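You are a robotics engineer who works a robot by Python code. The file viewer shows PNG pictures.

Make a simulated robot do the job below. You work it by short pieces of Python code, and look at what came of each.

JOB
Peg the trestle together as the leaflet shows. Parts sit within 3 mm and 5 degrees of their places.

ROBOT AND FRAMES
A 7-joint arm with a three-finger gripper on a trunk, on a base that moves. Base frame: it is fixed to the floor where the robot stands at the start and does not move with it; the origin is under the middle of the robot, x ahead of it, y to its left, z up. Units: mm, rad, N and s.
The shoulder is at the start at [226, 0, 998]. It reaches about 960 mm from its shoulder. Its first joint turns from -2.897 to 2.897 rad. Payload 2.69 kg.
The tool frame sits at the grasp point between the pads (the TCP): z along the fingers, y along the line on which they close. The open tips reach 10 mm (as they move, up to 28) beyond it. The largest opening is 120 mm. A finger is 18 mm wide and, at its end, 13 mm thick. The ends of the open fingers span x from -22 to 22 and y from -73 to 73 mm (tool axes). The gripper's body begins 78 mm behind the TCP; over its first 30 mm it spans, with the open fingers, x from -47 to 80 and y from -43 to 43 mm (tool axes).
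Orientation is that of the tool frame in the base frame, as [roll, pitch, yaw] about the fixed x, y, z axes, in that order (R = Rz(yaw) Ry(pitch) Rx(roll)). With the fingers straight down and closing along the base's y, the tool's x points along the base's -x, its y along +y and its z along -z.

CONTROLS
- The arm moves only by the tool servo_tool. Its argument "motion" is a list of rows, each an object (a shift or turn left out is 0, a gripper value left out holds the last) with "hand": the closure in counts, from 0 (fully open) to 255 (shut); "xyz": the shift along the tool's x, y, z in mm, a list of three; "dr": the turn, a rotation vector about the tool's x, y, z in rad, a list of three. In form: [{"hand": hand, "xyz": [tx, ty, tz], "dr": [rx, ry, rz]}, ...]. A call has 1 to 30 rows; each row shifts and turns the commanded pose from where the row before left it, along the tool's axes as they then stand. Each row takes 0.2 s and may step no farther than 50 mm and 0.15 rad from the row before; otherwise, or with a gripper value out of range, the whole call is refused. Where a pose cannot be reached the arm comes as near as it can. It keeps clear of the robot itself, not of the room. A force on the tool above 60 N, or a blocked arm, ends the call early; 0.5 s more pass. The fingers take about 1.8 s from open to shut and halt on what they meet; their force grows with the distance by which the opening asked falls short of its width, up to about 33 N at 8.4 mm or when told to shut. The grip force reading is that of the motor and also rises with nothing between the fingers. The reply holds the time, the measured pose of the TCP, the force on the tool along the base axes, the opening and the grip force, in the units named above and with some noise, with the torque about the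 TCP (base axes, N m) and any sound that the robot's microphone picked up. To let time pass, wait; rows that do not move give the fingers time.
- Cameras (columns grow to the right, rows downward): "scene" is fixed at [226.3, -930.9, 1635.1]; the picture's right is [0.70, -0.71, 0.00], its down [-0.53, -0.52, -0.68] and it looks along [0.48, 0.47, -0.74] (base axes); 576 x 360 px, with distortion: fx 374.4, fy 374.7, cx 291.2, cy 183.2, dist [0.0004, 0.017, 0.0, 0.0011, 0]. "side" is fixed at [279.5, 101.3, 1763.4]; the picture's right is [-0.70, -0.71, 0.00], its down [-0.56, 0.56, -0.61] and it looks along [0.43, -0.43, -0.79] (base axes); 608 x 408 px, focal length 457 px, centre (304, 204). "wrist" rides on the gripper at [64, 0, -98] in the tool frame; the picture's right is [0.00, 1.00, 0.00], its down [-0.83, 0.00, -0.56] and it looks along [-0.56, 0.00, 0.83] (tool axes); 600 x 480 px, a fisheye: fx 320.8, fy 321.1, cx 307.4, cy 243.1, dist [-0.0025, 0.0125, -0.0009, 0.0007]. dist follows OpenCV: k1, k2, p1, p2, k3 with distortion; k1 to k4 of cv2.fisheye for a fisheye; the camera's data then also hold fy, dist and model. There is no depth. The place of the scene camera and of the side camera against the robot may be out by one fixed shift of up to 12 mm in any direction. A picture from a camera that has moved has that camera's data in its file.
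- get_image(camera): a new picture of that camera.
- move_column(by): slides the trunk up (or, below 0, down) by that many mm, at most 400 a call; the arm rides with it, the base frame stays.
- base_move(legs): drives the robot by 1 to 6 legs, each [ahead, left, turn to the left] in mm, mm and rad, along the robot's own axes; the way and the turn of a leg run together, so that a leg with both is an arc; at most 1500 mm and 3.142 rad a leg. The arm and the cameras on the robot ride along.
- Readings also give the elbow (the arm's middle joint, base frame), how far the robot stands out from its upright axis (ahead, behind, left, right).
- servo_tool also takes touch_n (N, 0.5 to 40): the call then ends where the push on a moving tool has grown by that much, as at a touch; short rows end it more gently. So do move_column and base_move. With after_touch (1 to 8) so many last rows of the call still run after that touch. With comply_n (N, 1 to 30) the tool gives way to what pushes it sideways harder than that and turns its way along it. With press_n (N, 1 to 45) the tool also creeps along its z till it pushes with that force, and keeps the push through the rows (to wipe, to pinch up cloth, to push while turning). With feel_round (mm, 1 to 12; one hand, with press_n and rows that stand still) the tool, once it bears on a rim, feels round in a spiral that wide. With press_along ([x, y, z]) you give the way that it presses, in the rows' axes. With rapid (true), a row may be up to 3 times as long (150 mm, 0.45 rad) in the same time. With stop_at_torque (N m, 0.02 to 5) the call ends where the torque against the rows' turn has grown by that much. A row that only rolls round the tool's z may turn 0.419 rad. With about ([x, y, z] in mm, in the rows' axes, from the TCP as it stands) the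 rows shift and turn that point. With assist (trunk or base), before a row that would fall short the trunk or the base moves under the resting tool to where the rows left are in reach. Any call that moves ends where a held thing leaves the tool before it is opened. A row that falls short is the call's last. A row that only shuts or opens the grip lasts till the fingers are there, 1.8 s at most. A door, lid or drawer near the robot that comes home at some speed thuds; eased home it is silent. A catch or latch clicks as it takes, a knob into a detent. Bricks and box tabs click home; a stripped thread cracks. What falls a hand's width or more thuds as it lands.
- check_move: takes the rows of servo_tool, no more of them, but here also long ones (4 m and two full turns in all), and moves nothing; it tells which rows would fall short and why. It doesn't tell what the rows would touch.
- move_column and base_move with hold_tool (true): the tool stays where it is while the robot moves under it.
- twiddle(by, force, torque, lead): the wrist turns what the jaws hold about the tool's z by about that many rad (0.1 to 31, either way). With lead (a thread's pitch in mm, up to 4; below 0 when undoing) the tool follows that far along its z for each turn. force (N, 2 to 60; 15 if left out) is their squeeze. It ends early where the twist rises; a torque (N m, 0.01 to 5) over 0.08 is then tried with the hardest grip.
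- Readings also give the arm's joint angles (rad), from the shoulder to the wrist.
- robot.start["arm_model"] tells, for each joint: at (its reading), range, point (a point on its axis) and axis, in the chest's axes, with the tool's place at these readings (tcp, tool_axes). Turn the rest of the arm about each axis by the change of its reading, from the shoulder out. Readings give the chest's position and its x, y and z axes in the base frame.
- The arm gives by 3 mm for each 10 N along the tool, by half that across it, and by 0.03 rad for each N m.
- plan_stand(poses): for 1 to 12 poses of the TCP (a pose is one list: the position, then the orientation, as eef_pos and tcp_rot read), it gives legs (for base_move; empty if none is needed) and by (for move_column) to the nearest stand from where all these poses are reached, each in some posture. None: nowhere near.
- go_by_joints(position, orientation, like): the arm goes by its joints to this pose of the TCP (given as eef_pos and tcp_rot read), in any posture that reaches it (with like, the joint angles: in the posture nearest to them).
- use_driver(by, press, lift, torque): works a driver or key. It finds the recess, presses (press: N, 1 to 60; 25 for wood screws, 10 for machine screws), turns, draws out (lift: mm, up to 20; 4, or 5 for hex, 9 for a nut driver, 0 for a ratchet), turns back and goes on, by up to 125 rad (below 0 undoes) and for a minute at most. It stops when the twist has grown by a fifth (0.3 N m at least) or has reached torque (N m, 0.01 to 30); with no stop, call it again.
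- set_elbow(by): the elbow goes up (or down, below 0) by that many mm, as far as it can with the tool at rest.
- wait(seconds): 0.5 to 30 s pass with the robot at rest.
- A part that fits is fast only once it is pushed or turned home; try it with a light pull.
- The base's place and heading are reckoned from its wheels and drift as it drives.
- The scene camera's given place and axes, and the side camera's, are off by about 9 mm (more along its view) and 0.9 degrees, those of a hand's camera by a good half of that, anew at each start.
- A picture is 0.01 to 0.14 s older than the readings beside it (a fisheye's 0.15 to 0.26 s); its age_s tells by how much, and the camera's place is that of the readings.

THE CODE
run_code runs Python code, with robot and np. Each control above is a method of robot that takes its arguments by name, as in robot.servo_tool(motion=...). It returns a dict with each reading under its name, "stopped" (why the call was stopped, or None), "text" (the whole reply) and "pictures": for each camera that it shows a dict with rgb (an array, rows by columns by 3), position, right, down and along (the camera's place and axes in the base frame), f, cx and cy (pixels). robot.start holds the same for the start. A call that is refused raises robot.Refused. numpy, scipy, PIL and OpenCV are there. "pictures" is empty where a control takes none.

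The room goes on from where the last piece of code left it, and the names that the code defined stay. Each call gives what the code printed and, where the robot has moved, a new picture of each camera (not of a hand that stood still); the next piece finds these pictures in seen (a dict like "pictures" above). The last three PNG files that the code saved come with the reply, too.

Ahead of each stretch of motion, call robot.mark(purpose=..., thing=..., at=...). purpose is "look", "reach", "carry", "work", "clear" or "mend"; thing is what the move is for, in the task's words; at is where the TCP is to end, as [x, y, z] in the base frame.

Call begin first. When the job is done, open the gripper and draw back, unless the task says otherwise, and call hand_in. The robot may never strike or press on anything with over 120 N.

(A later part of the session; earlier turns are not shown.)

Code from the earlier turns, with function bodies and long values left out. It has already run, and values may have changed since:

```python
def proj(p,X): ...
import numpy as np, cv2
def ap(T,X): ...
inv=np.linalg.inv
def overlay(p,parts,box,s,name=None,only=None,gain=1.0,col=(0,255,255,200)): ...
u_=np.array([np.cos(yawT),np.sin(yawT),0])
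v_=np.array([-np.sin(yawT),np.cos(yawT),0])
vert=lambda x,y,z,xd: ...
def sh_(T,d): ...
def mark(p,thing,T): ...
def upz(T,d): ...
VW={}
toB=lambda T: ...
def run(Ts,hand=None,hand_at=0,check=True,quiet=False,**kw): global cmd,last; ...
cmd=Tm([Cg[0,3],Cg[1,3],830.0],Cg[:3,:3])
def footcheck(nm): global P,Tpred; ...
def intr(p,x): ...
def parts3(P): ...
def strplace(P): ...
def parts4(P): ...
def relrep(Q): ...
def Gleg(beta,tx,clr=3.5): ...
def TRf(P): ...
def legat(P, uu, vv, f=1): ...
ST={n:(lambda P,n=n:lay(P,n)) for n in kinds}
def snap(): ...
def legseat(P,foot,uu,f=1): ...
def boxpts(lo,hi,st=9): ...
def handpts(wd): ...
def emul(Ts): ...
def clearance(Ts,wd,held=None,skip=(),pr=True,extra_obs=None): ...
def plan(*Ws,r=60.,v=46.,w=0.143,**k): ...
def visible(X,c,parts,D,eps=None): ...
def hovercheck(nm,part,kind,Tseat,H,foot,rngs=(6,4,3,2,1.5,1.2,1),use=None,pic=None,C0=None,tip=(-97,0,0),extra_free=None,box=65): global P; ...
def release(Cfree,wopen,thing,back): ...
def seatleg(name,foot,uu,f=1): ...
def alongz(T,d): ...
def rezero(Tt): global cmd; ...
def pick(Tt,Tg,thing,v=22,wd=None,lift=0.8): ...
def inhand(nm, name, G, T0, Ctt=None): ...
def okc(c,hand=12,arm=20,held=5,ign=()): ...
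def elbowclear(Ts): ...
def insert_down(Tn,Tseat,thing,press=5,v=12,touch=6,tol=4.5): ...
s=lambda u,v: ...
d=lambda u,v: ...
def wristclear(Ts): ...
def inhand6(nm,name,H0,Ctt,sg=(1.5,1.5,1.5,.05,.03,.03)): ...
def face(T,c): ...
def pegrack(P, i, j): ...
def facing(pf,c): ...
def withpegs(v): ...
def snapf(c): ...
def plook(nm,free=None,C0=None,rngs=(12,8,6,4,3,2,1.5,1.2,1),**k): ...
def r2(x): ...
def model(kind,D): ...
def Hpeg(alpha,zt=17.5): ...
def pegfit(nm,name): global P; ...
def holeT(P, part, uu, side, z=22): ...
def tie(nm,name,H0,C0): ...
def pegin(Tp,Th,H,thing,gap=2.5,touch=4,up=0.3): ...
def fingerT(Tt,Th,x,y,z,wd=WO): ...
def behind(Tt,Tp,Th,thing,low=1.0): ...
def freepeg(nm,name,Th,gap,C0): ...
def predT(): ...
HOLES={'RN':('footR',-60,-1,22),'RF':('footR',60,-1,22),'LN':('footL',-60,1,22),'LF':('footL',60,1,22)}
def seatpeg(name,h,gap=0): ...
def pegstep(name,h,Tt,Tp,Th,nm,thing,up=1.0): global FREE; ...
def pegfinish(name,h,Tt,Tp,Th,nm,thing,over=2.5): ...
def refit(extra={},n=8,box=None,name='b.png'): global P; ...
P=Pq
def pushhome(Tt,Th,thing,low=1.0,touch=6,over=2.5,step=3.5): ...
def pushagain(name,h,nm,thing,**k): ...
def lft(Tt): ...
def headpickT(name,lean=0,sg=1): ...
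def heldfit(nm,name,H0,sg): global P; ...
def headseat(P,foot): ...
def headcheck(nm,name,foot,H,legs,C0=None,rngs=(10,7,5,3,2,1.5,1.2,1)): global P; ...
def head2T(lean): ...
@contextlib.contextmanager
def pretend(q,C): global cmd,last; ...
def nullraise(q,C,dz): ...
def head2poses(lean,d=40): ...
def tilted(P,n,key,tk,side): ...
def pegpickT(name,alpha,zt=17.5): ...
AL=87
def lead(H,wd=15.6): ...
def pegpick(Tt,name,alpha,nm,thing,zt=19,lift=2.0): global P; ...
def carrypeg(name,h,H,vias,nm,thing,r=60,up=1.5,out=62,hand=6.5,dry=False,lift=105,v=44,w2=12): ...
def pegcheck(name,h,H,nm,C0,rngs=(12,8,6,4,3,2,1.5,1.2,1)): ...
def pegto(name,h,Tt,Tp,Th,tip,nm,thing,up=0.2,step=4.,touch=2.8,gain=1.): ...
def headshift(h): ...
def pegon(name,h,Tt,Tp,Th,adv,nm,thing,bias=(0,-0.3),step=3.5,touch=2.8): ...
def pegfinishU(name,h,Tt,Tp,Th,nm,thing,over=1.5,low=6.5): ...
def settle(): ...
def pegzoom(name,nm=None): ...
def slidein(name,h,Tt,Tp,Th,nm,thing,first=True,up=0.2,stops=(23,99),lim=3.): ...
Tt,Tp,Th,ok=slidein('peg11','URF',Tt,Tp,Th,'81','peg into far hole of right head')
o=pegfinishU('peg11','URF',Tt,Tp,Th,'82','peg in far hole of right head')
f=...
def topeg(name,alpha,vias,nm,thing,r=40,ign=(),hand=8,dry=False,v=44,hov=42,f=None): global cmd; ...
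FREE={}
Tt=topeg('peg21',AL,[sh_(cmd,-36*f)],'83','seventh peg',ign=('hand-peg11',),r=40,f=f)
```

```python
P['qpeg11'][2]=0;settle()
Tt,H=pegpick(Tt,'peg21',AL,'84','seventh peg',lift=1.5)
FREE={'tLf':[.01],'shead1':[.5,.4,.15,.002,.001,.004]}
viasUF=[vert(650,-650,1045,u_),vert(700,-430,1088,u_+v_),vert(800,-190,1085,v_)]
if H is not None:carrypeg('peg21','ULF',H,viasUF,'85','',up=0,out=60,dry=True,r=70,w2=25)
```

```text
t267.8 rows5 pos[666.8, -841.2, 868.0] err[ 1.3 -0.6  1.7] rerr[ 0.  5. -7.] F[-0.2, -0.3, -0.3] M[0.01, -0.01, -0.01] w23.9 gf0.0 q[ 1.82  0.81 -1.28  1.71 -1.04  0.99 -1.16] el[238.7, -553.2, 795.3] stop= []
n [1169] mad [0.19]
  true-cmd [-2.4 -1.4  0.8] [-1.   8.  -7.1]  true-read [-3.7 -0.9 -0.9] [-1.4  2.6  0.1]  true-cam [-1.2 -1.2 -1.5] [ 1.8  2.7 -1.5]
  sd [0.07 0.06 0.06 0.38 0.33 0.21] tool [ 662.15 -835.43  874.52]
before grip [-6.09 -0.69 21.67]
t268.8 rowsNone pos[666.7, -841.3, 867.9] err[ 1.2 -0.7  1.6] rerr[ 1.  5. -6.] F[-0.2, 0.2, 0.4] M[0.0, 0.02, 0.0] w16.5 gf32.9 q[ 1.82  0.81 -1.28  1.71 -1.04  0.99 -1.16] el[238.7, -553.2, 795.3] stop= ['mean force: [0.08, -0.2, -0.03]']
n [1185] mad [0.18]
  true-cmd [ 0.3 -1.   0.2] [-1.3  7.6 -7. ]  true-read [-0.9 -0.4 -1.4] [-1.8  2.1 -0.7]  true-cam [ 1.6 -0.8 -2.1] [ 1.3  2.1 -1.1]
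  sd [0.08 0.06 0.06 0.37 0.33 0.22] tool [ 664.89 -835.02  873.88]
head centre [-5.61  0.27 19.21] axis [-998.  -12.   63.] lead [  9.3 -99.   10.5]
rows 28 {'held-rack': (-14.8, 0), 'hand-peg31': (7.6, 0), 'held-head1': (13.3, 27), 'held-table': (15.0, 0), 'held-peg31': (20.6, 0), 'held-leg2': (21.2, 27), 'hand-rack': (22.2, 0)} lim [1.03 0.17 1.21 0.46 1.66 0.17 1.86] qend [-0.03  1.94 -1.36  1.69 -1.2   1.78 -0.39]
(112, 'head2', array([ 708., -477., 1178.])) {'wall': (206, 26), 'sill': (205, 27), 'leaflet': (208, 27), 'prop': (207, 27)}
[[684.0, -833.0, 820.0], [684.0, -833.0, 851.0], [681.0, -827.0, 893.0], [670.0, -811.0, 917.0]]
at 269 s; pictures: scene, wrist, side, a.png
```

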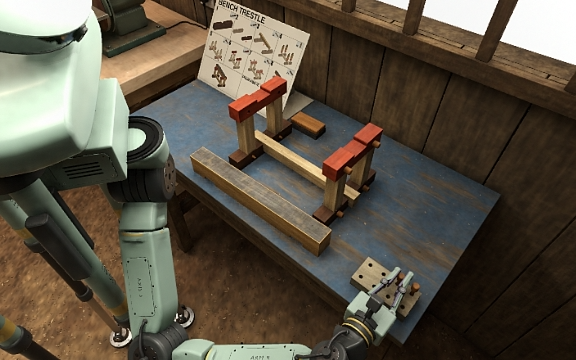

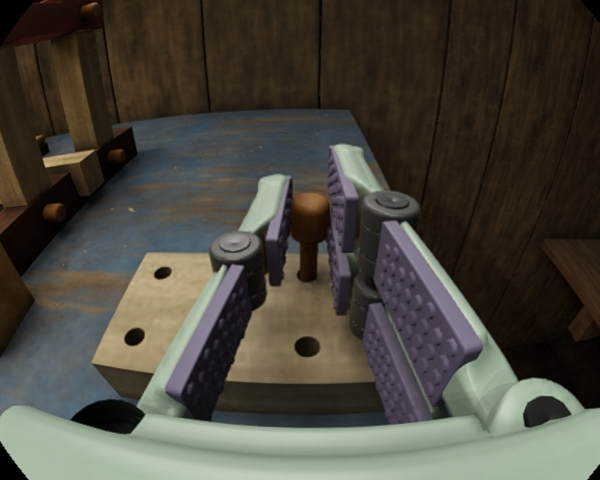

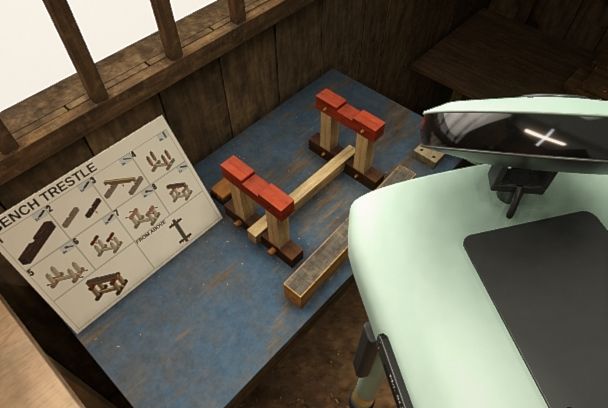

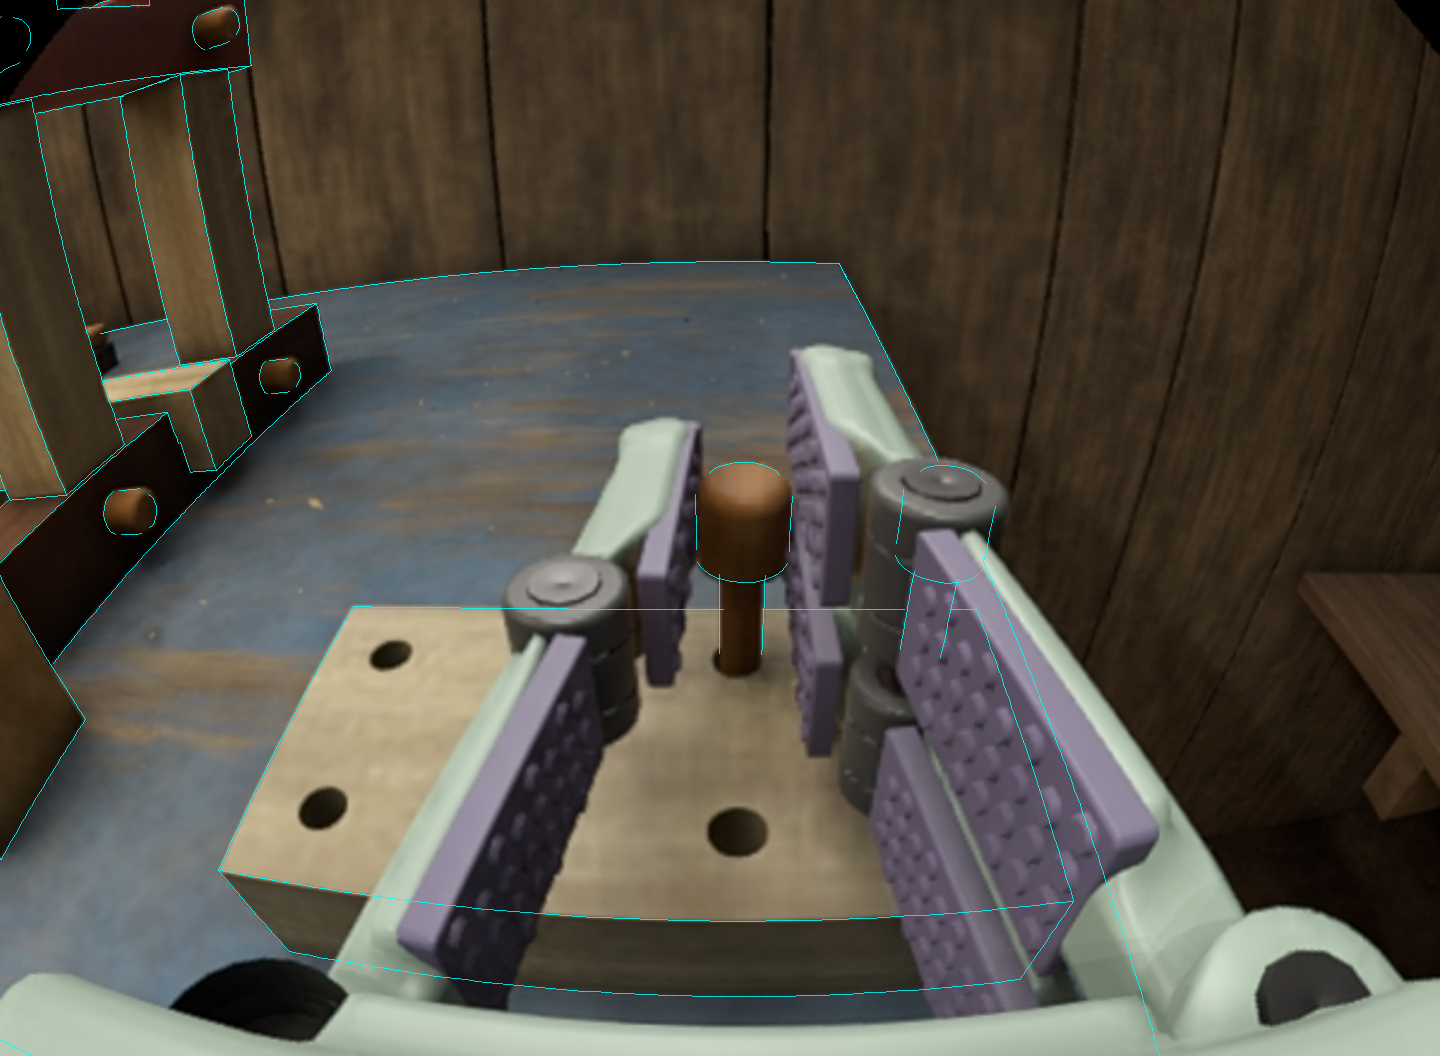

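```python
o=carrypeg('peg21','ULF',H,viasUF,'85','peg to far hole of left head',up=-0.5,out=61,r=70,w2=25)
if o:Tt,Tp,Th=o
```

```text
rows 28 {'held-rack': (-14.8, 0), 'hand-peg31': (7.6, 0), 'held-head1': (14.3, 27), 'held-table': (15.0, 0), 'held-peg31': (20.6, 0), 'held-leg2': (21.6, 27), 'hand-rack': (22.2, 0)} lim [1.03 0.17 1.21 0.46 1.66 0.17 1.86] qend [-0.03  1.94 -1.36  1.69 -1.2   1.78 -0.39]
(113, 'head2', array([ 708., -477., 1178.])) {'wall': (206, 26), 'sill': (205, 27), 'leaflet': (208, 27), 'prop': (207, 27)}
[[684.0, -833.0, 820.0], [684.0, -833.0, 851.0], [681.0, -827.0, 893.0], [670.0, -811.0, 917.0]]
t274.9 rows28 pos[869.1, -178.1, 1006.2] err[ 3.4 -1.1  2.6] rerr[ 3.  7. -0.] F[1.1, 0.5, -0.9] M[-0.01, 0.01, 0.01] w16.5 gf32.9 q[-0.02  1.97 -1.4   1.68 -1.17  1.74 -0.42] el[708.7, -482.5, 1183.5] stop= []
n [1210] mad [0.24]
  true-cmd [ 4.1 -0.3  0.4] [2.4 4.9 3.5]  true-read [ 0.7  0.7 -2.2] [-0.1 -2.1  3.7]  true-cam [ 0.6  1.5 -2. ] [ 1.3 -1.8 -1.3]
  sd [0.16 0.25 0.14 0.67 0.54 0.39] tool [ 859.14 -167.82 1011.42]
slip [-0.16  0.05 -0.02 -0.59 23.02  0.  ] {'tLf': array([1.7]), 'shead1': array([ 0.1, -0.2,  0.1, -1.1, -0.7, -0.9])}
head [ -4.     0.33 -61.2 ] tip [-3.03  0.47 -8.7 ]
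at 275 s; pictures: scene, wrist, side, a.png, b.png
```

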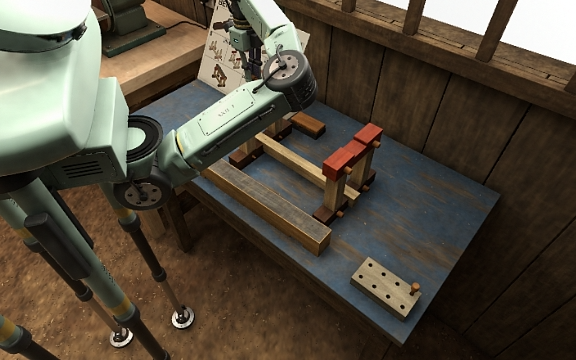

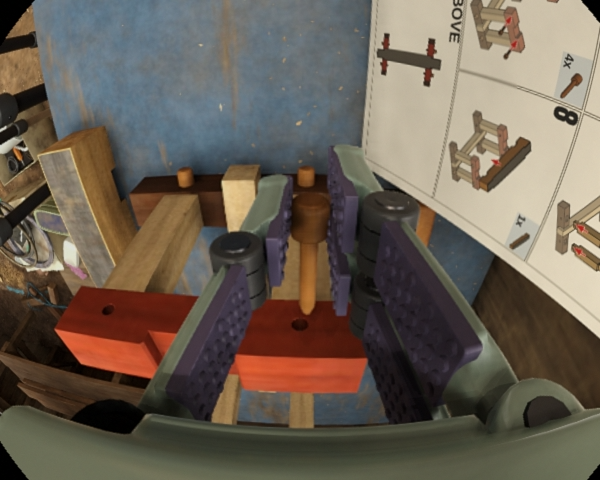

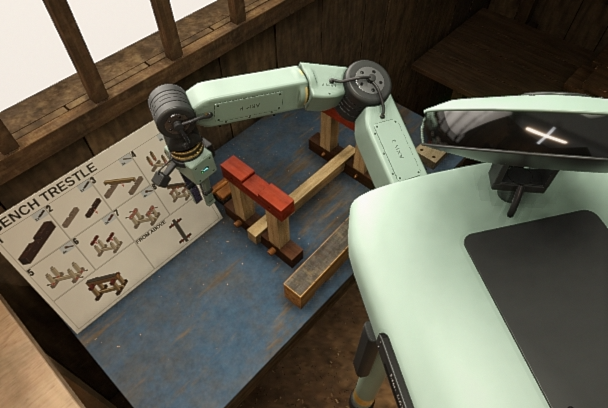

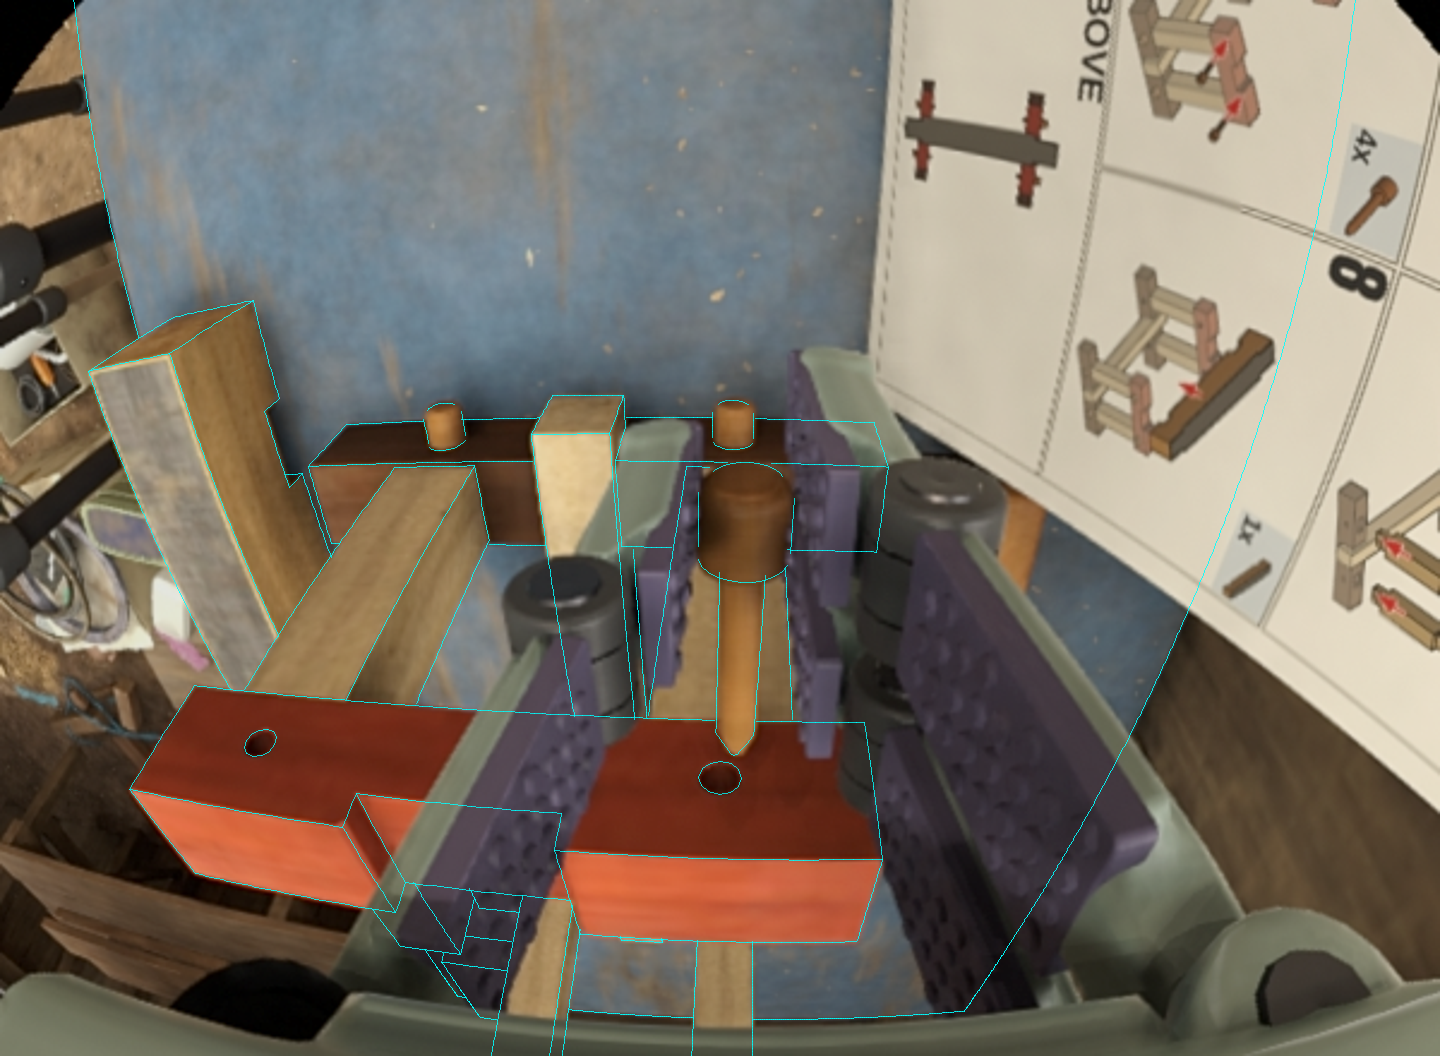

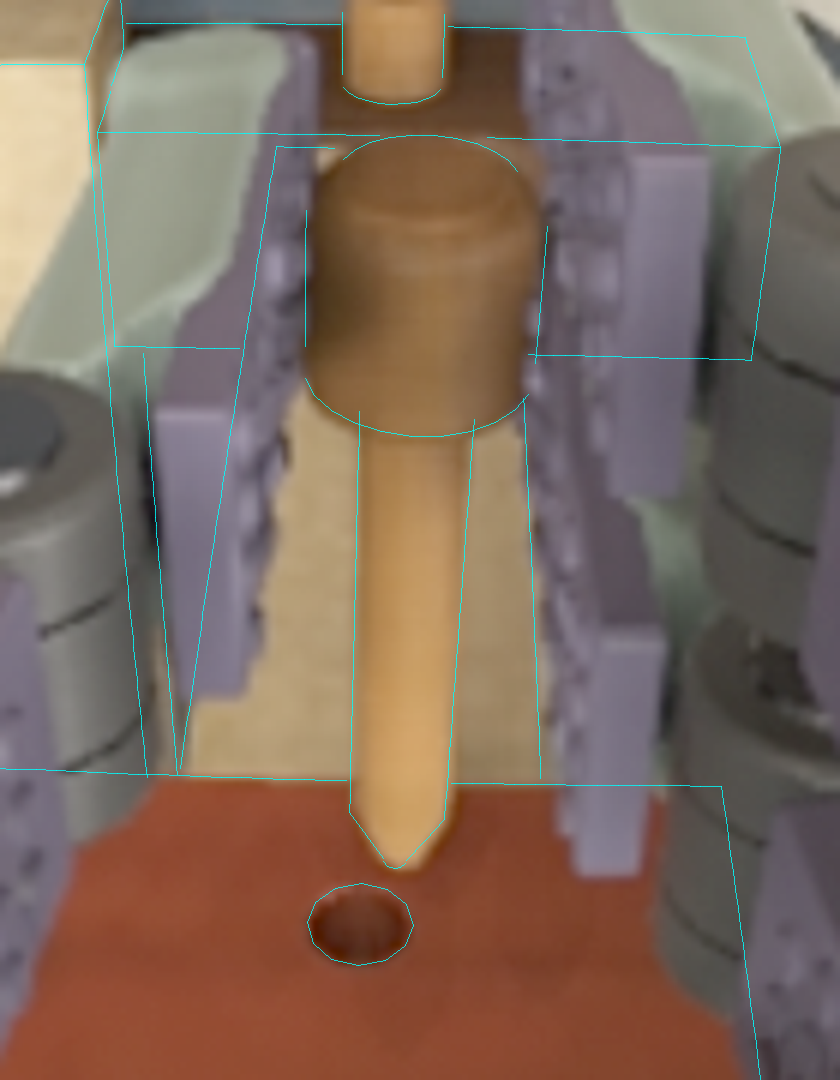

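```python
v=VW['85'];cam=v['cam'](P);im=cam['rgb'].astype(float)
def colc(im,row,c0,hw=13):
    g=im[row,c0-hw:c0+hw+1,1];bg=np.median(np.r_[g[:2],g[-2:]]);w=np.clip((g-bg)/(0.45*(g.max()-bg)),0,1);return c0-hw+(w*np.arange(len(w))).sum()/w.sum()
Tp=ST['peg21'](P)[1]
for s in(43,45,47,49,51):
    u=proj(cam,ap(Tp,[0,0,s]))[0];print(s,u,colc(im,int(u[1]),int(u[0]))+.5)
for ry in(0,.008):
    P['h85'][:]=[0,0,0,0,ry,0];Tp=ST['peg21'](P)[1];print(ry,proj(cam,ap(Tp,[0,0,47]))[0],proj(cam,ap(Tp,[0,0,-5]))[0])
v2=VW['81'+'0'];print([proj(VW[n]['cam'](P),ap(VW[n]['parts'](P)['peg11'][1],[0,0,47]))[0] for n in('80',)],colc(VW['80']['cam'](P)['rgb'].astype(float),308,306)+.5)
```

```text
43 [306.42 301.1 ] 307.3417759838547
45 [306.29 303.74] 306.82264080566955
47 [306.16 306.33] 306.9254491265833
49 [306.04 308.87] 306.81951750408126
51 [305.91 311.37] 306.373388042204
0 [307.96 306.52] [309.7 221.2]
0.008 [307.23 306.51] [309.8 221.2]
[array([306.68, 308.04])] 306.48325308771194
at 275 s; pictures: none, as the robot has not moved
```

```python
P['h85'][:]=[0,.05,0,0,.010,0];Tp=ST['peg21'](P)[1];print(ap(inv(Th)@Tp,[0,0,52.5]))
RY=.002
def pegcheck(name,h,H,nm,C0,rngs=(12,8,6,4,3,2,1.5,1.2,1)):
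    key=tie(nm,name,H,C0);fr={key:[.15,.15,.3,.003,RY,0]};fr.update(FREE)
    Tt=plook(nm,C0=C0,free=fr,rngs=rngs);print('slip',P[key]*[1,1,1,1e3,1e3,1e3],{k:(P[k]*([1e3] if k[0]=='t' else [1,1,1,1e3,1e3,1e3] if len(P[k])==6 else 1)).round(1) for k in FREE})
    Tp=ST[name](P)[1];Th=holeT(P,*HOLES[h]);E=inv(Th)@Tp;print('head',E[:3,3],'tip',ap(E,[0,0,52.5]))
    v=VW[nm];overlay(v['cam'](P),v['parts'](P),(240,170,380,350),6,'b.png',gain=1.8)
    return Tt,Tp,Th
def slidein(name,h,Tt,Tp,Th,nm,thing,first=True,up=0.2,stops=(23,99),lim=3.,by=.55):
    if first:
        Tt,Tp,Th,r=pegto(name,h,Tt,Tp,Th,3.5,nm+'0',thing,up=up);print('head shift',round(headshift(h),1))
        if r['stopped'] or headshift(h)>lim:return Tt,Tp,Th,False
    for i,tip in enumerate(stops):
        z0=(inv(Th)@Tp)[2,3];adv=min(tip-52.5-z0,-z0-lead(inv(Tt)@Tp)[0]-2)
        Tt,Tp,Th,r=pegon(name,h,Tt,Tp,Th,adv,nm+str(i+1),thing,bias=(0.,by),step=4)
        if r['stopped'] or headshift(h)>lim:return Tt,Tp,Th,False
    return Tt,Tp,Th,True
Tt,Tp,Th,ok=slidein('peg21','ULF',Tt,Tp,Th,'86','peg into far hole of left head',up=0.3);print(ok)
```

```text
[-3.55  0.43 -8.67]
t276.0 rows4 pos[866.3, -190.5, 1004.9] err[ 4.  -1.3  0.7] rerr[ 3.  7. -0.] F[0.1, -0.2, -0.8] M[-0.01, 0.01, -0.01] w16.5 gf32.8 q[ 0.02  1.97 -1.39  1.7  -1.17  1.74 -0.43] el[702.3, -495.6, 1183.3] stop= []
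n [1301] mad [0.25]
  true-cmd [ 3.8  0.1 -0.7] [2.9 3.7 2.2]  true-read [-0.2  1.3 -1.3] [ 0.4 -3.3  2.3]  true-cam [ 1.1  1.5 -2.2] [ 0.2 -4.4 -1.3]
  sd [0.17 0.23 0.13 0.61 0.53 0.37] tool [ 855.66 -179.67 1011.  ]
slip [-0.04  0.04 -0.06 -0.36  0.48  0.  ] {'tLf': array([2.]), 'shead1': array([ 0.2, -0.3,  0.1, -1.8, -0.9, -2. ])}
head [  0.21   0.84 -49.68] tip [0.54 1.01 2.82]
head shift 0.8
lateral fix [-0.53 -0.46]
t277.6 rows6 pos[866.9, -210.2, 1005.9] err[ 3.5 -0.8  1.2] rerr[ 3.  7. -0.] F[0.1, 0.4, 0.5] M[-0.01, -0.01, -0.02] w16.5 gf32.8 q[ 0.06  1.96 -1.37  1.72 -1.17  1.75 -0.45] el[696.2, -508.3, 1183.3] stop= []
n [1386] mad [0.25]
  true-cmd [ 3.2  1.3 -1. ] [2.4 4.4 2.9]  true-read [-0.4  2.  -2.2] [-0.1 -2.6  3.1]  true-cam [ 0.9  2.2 -3.8] [ 0.6 -3.2 -0.9]
  sd [0.17 0.19 0.12 0.48 0.5  0.33] tool [ 856.4  -198.64 1011.1 ]
slip [-0.11  0.01  0.01 -0.07 -0.19  0.  ] {'tLf': array([2.4]), 'shead1': array([ 0.2, -0.2,  0.1, -1.1, -1.1, -1.4])}
head [  0.06   0.81 -30.64] tip [ 0.37  0.9  21.86]
head shift 0.7
lateral fix [-0.31 -0.33]
t279.1 rows6 pos[867.3, -230.4, 1006.2] err[ 3.2 -1.7  1.2] rerr[5. 4. 2.] F[0.8, 0.5, -0.9] M[0.03, -0.02, 0.01] w16.5 gf33.1 q[ 0.11  1.96 -1.36  1.74 -1.17  1.75 -0.48] el[687.4, -522.1, 1179.1] stop= []
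n [1477] mad [0.22]
  true-cmd [ 3.7  0.3 -0.6] [2.7 4.4 3.2]  true-read [ 0.5  1.9 -1.8] [-1.9  0.3  1.2]  true-cam [ 0.7  1.3 -2.5] [-2.8 -2.6 -1.9]
  sd [0.14 0.17 0.11 0.42 0.44 0.31] tool [ 857.97 -219.   1011.81]
slip [-0.12 -0.01  0.05 -0.02  0.03  0.  ] {'tLf': array([3.9]), 'shead1': array([ 0.6, -0.1,  0. , -2.1, -1.4, -1.4])}
head [ -0.47   0.03 -10.33] tip [-0.18  0.12 42.17]
head shift 0.9
True
at 279 s; pictures: scene, wrist, side, a.png, b.png
```

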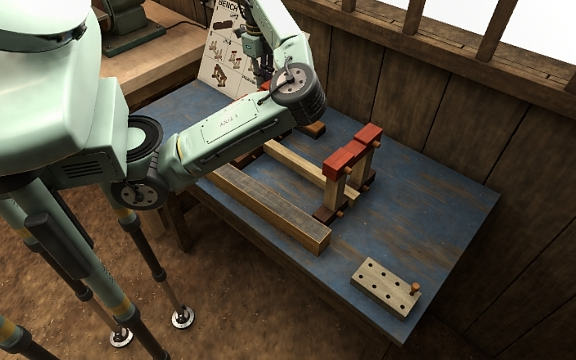

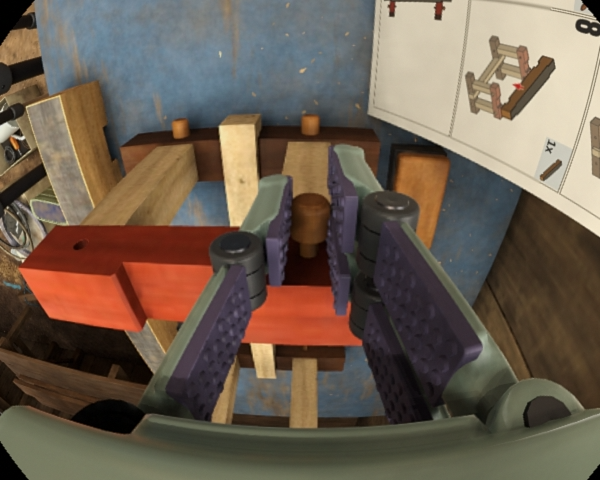

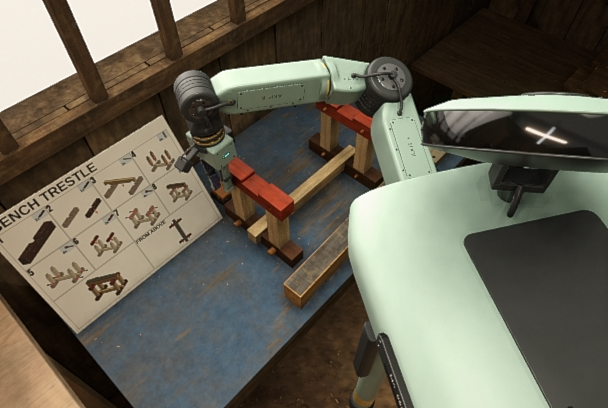

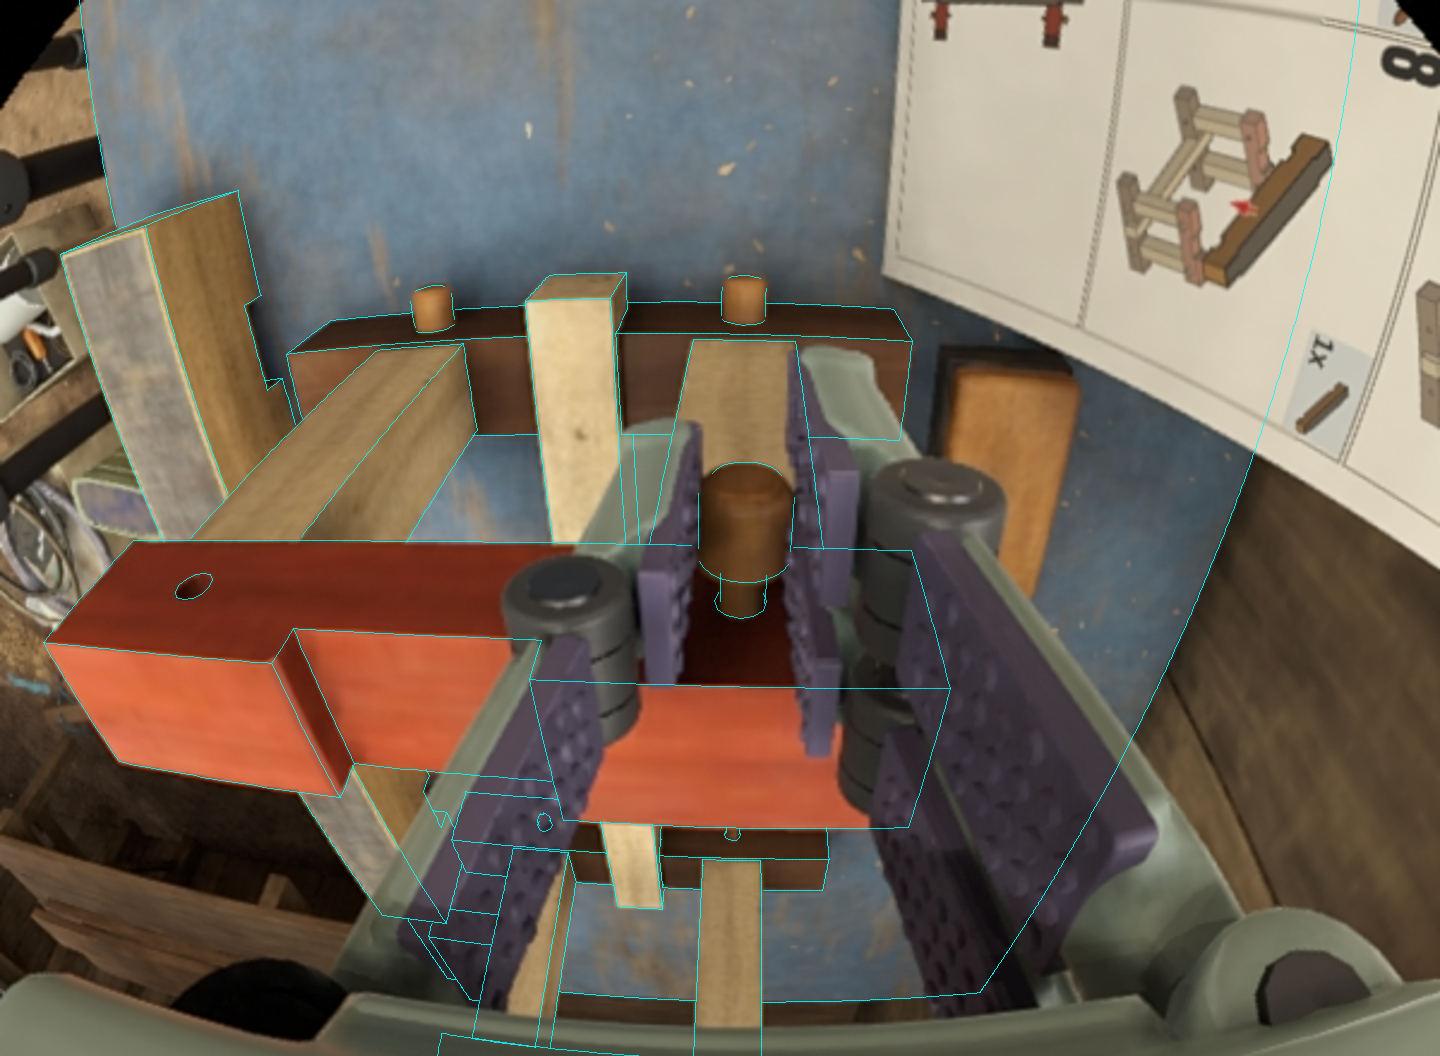

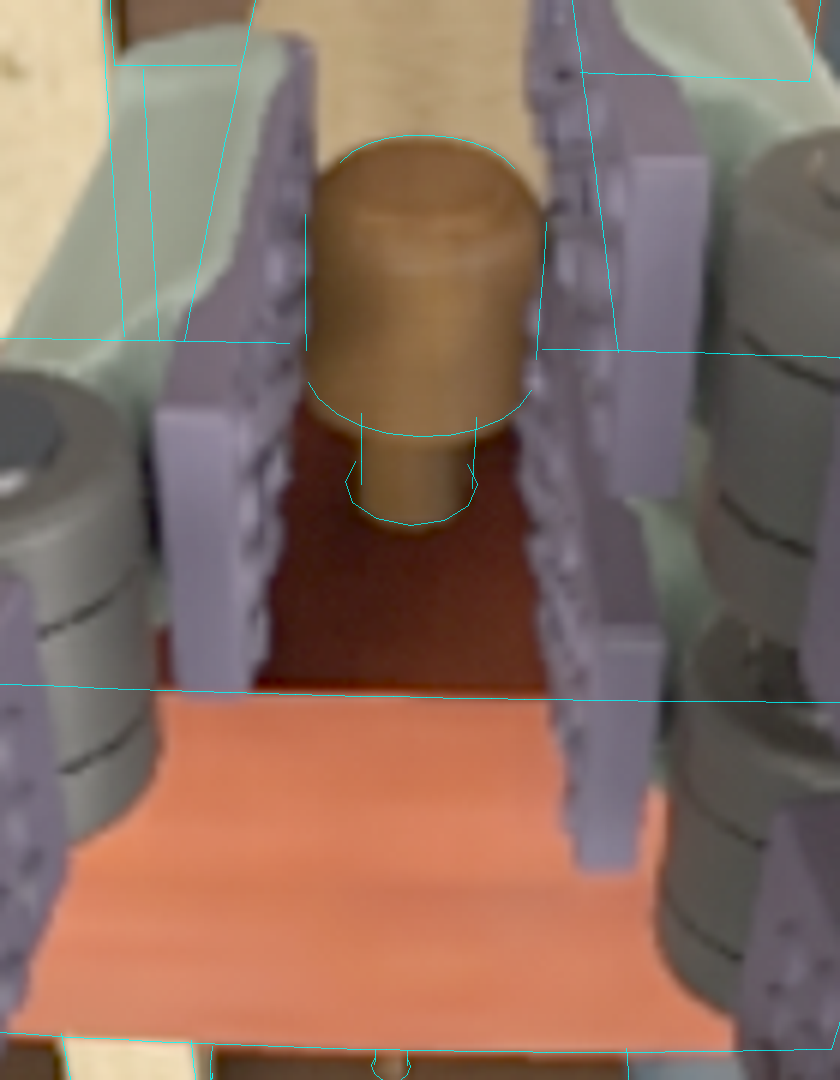

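```python
o=pegfinishU('peg21','ULF',Tt,Tp,Th,'87','peg in far hole of left head',over=1.0)
if o:Tt,f,r=o
```

```text
t279.9 rowsNone pos[867.3, -230.2, 1006.1] err[ 3.2 -1.5  1.1] rerr[ 3.  5. -7.] F[-0.4, 0.8, -0.8] M[-0.02, 0.04, 0.03] w24.1 gf0.0 q[ 0.11  1.96 -1.36  1.74 -1.17  1.75 -0.47] el[690.7, -521.6, 1181.2] stop= ['mean force: [-0.37, 0.49, -0.32]']
t281.3 rows5 pos[849.1, -204.0, 1007.6] err[ 3.8 -3.4  1.5] rerr[ 3.  5. -7.] F[-0.5, 0.3, 0.0] M[0.02, 0.02, 0.04] w24.1 gf0.1 q[ 0.07  1.98 -1.36  1.77 -1.14  1.74 -0.4 ] el[693.9, -507.6, 1184.3] stop= []
n [1374] mad [0.24]
  true-cmd [ 5.6 -2.   0.2] [ 2.4  2.7 -5.6]  true-read [ 1.7  1.3 -1.4] [-0.2 -2.3  1.5]  true-cam [ 1.2 -0.9 -2.7] [ 0.2 -3.1 -2.9]
  sd [0.15 0.19 0.12 0.47 0.47 0.34] tool [ 840.6  -193.46 1013.66]
peg [ -0.02   0.3  -10.47] corner [ -1.62   5.48 -27.07] head shift 0.6
t283.1 rows7 pos[848.2, -214.1, 1007.8] err[ 4.2 -0.4  2.8] rerr[ 3.  5. -6.] F[0.9, 0.9, 0.7] M[0.03, 0.0, 0.03] w24.5 gf0.0 q[ 0.1   1.97 -1.35  1.79 -1.14  1.74 -0.41] el[688.0, -520.8, 1182.7] stop= []
cmd beyond home 1.0
n [1416] mad [0.25]
  true-cmd [ 4.1 -1.1 -0.5] [ 3.   5.1 -5. ]  true-read [-0.1 -0.8 -3.3] [0.3 0.1 1. ]  true-cam [ 0.1  1.6 -3. ] [ 1.2 -1.8 -2.5]
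  sd [0.16 0.17 0.11 0.43 0.49 0.32] tool [ 838.   -205.63 1011.94]
corner [  1.73   7.62 -16.08] head shift 1.8
at 283 s; pictures: scene, wrist, side, a.png, b.png
```

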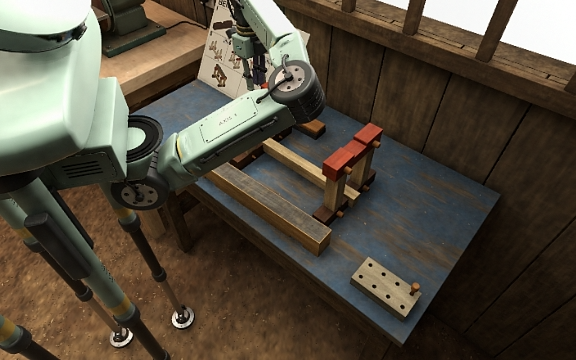

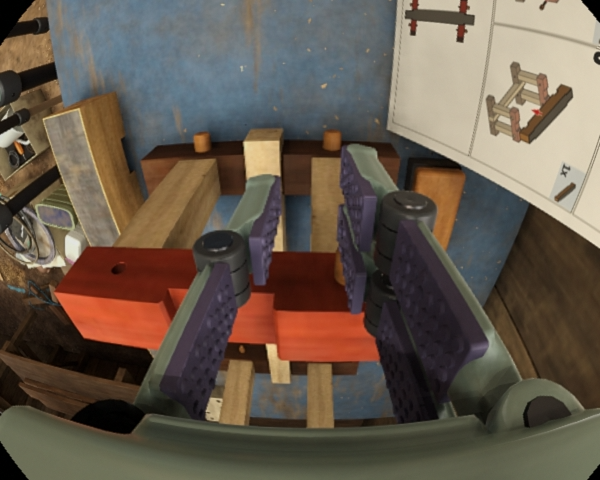

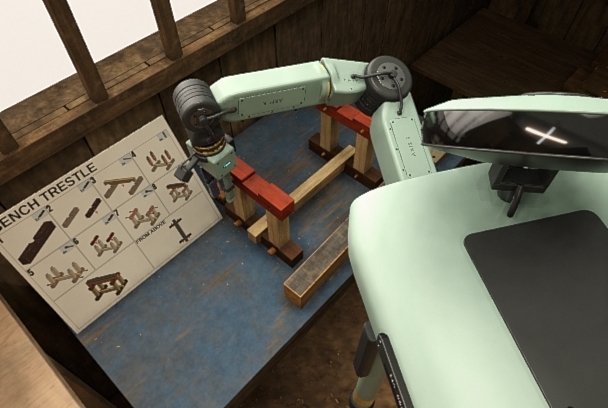

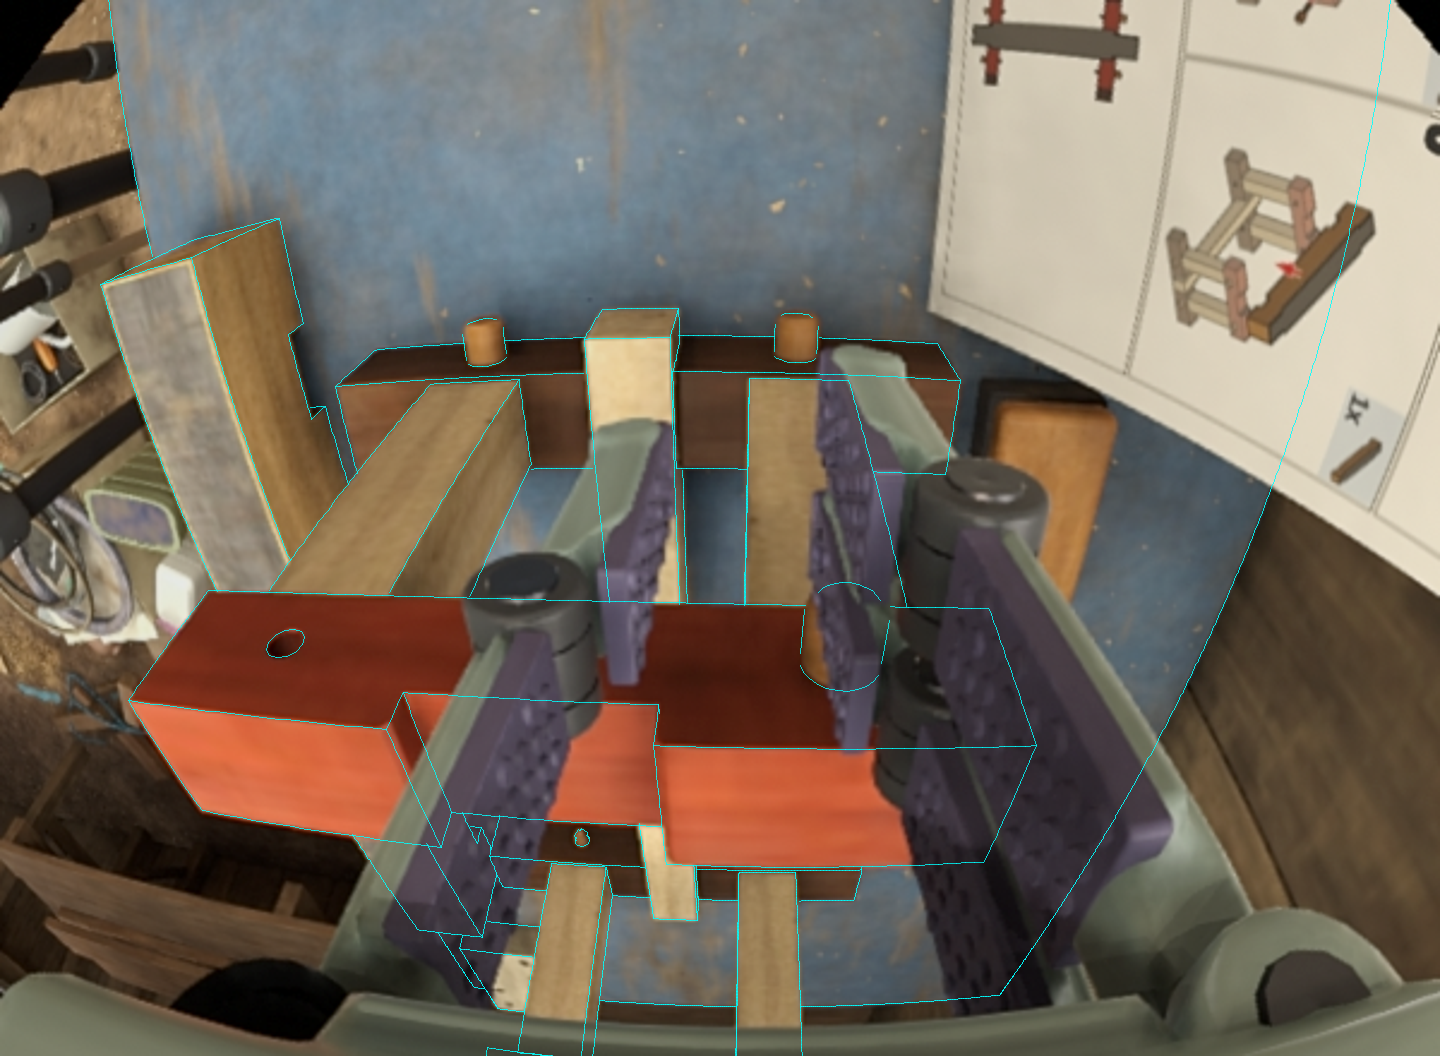

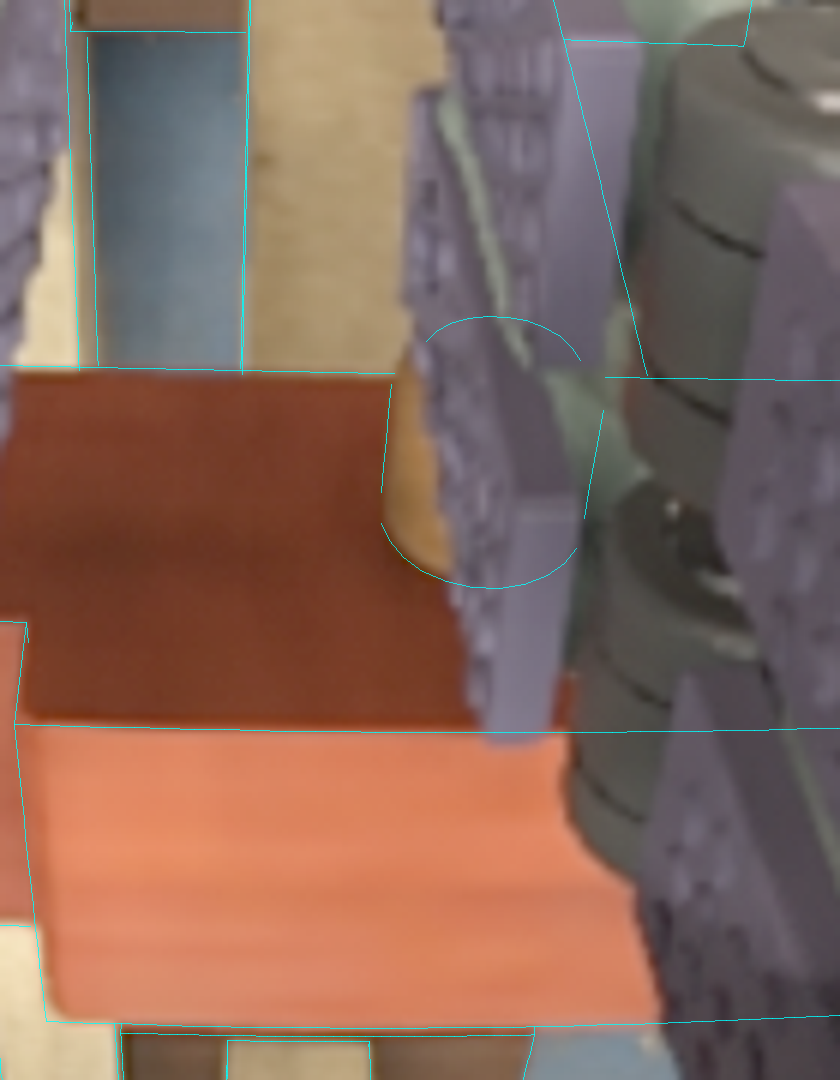

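```python
settle();FREE={}
vs=[sh_(upz(cmd,8),-22*f),sh_(upz(cmd,80),-18*f+[-15,0,0])]+[toB(x) for x in viasUF[:2][::-1]]
Tt=topeg('peg31',AL,vs,'88','last peg',ign=('hand-peg21',),r=55,f=f,hand=12)
if Tt is not None:
    refit({'shead1':[1,1,.3,.003,.003,.01],'shead2':[1,1,.3,.003,.003,.01],'qpeg21':[.01,.01,3,0,0,0]});pegzoom('peg21')
```

```text
rows 29 {'hand-peg21': (1.7, 0), 'hand-head1': (16.6, 0), 'hand-rack': (21.3, 28), 'hand-leg2': (21.9, 0)} lim [1.05 0.14 1.24 0.46 1.54 0.13 1.82] qend [ 1.73  0.76 -1.05  1.56 -1.09  1.19 -1.18]
(109, 'head2', array([ 690., -510., 1181.])) {'wall': (229, 0), 'sill': (227, 0), 'leaflet': (226, 0), 'prop': (225, 0)}
t289.5 rows29 pos[623.6, -880.0, 876.6] err[-1.3 -2.   4.7] rerr[ 2.  5. -1.] F[0.4, -0.1, -0.4] M[-0.01, 0.0, 0.01] w24.1 gf0.1 q[ 1.71  0.76 -1.02  1.56 -1.11  1.21 -1.16] el[265.3, -562.1, 789.9] stop= []
n [1216] mad [0.21]
  true-cmd [ 0.3 -1.8  1.5] [ 1.  8. -2.]  true-read [ 1.6  0.2 -3.2] [-1.2  2.5 -0.7]  true-cam [ 2.1 -0.9 -2.6] [ 4.5  1.  -1.4]
  sd [0.09 0.07 0.1  0.41 0.41 0.24] tool [ 624.85 -873.78  880.81]
peg offset [-0.27 -0.5   0.08  0.05  9.2   0.  ]
{'footR1': array([ 811.92, -584.19,    2.12]), 'footL1': array([ 799.4 , -265.1 ,    2.34]), 'str2': array([ 805.84, -424.65,   92.14]), 'shead1': array([ 0.13, -0.21,  0.23, -0.  , -0.  , -0.  ]), 'shead2': array([-0.38,  0.3 ,  0.21, -0.  , -0.  ,  0.  ]), 'qpeg21': array([-0.  ,  0.3 , -0.63,  0.  ,  0.  ,  0.  ])}
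at 290 s; pictures: scene, wrist, side, a.png, b.png, c.png
```

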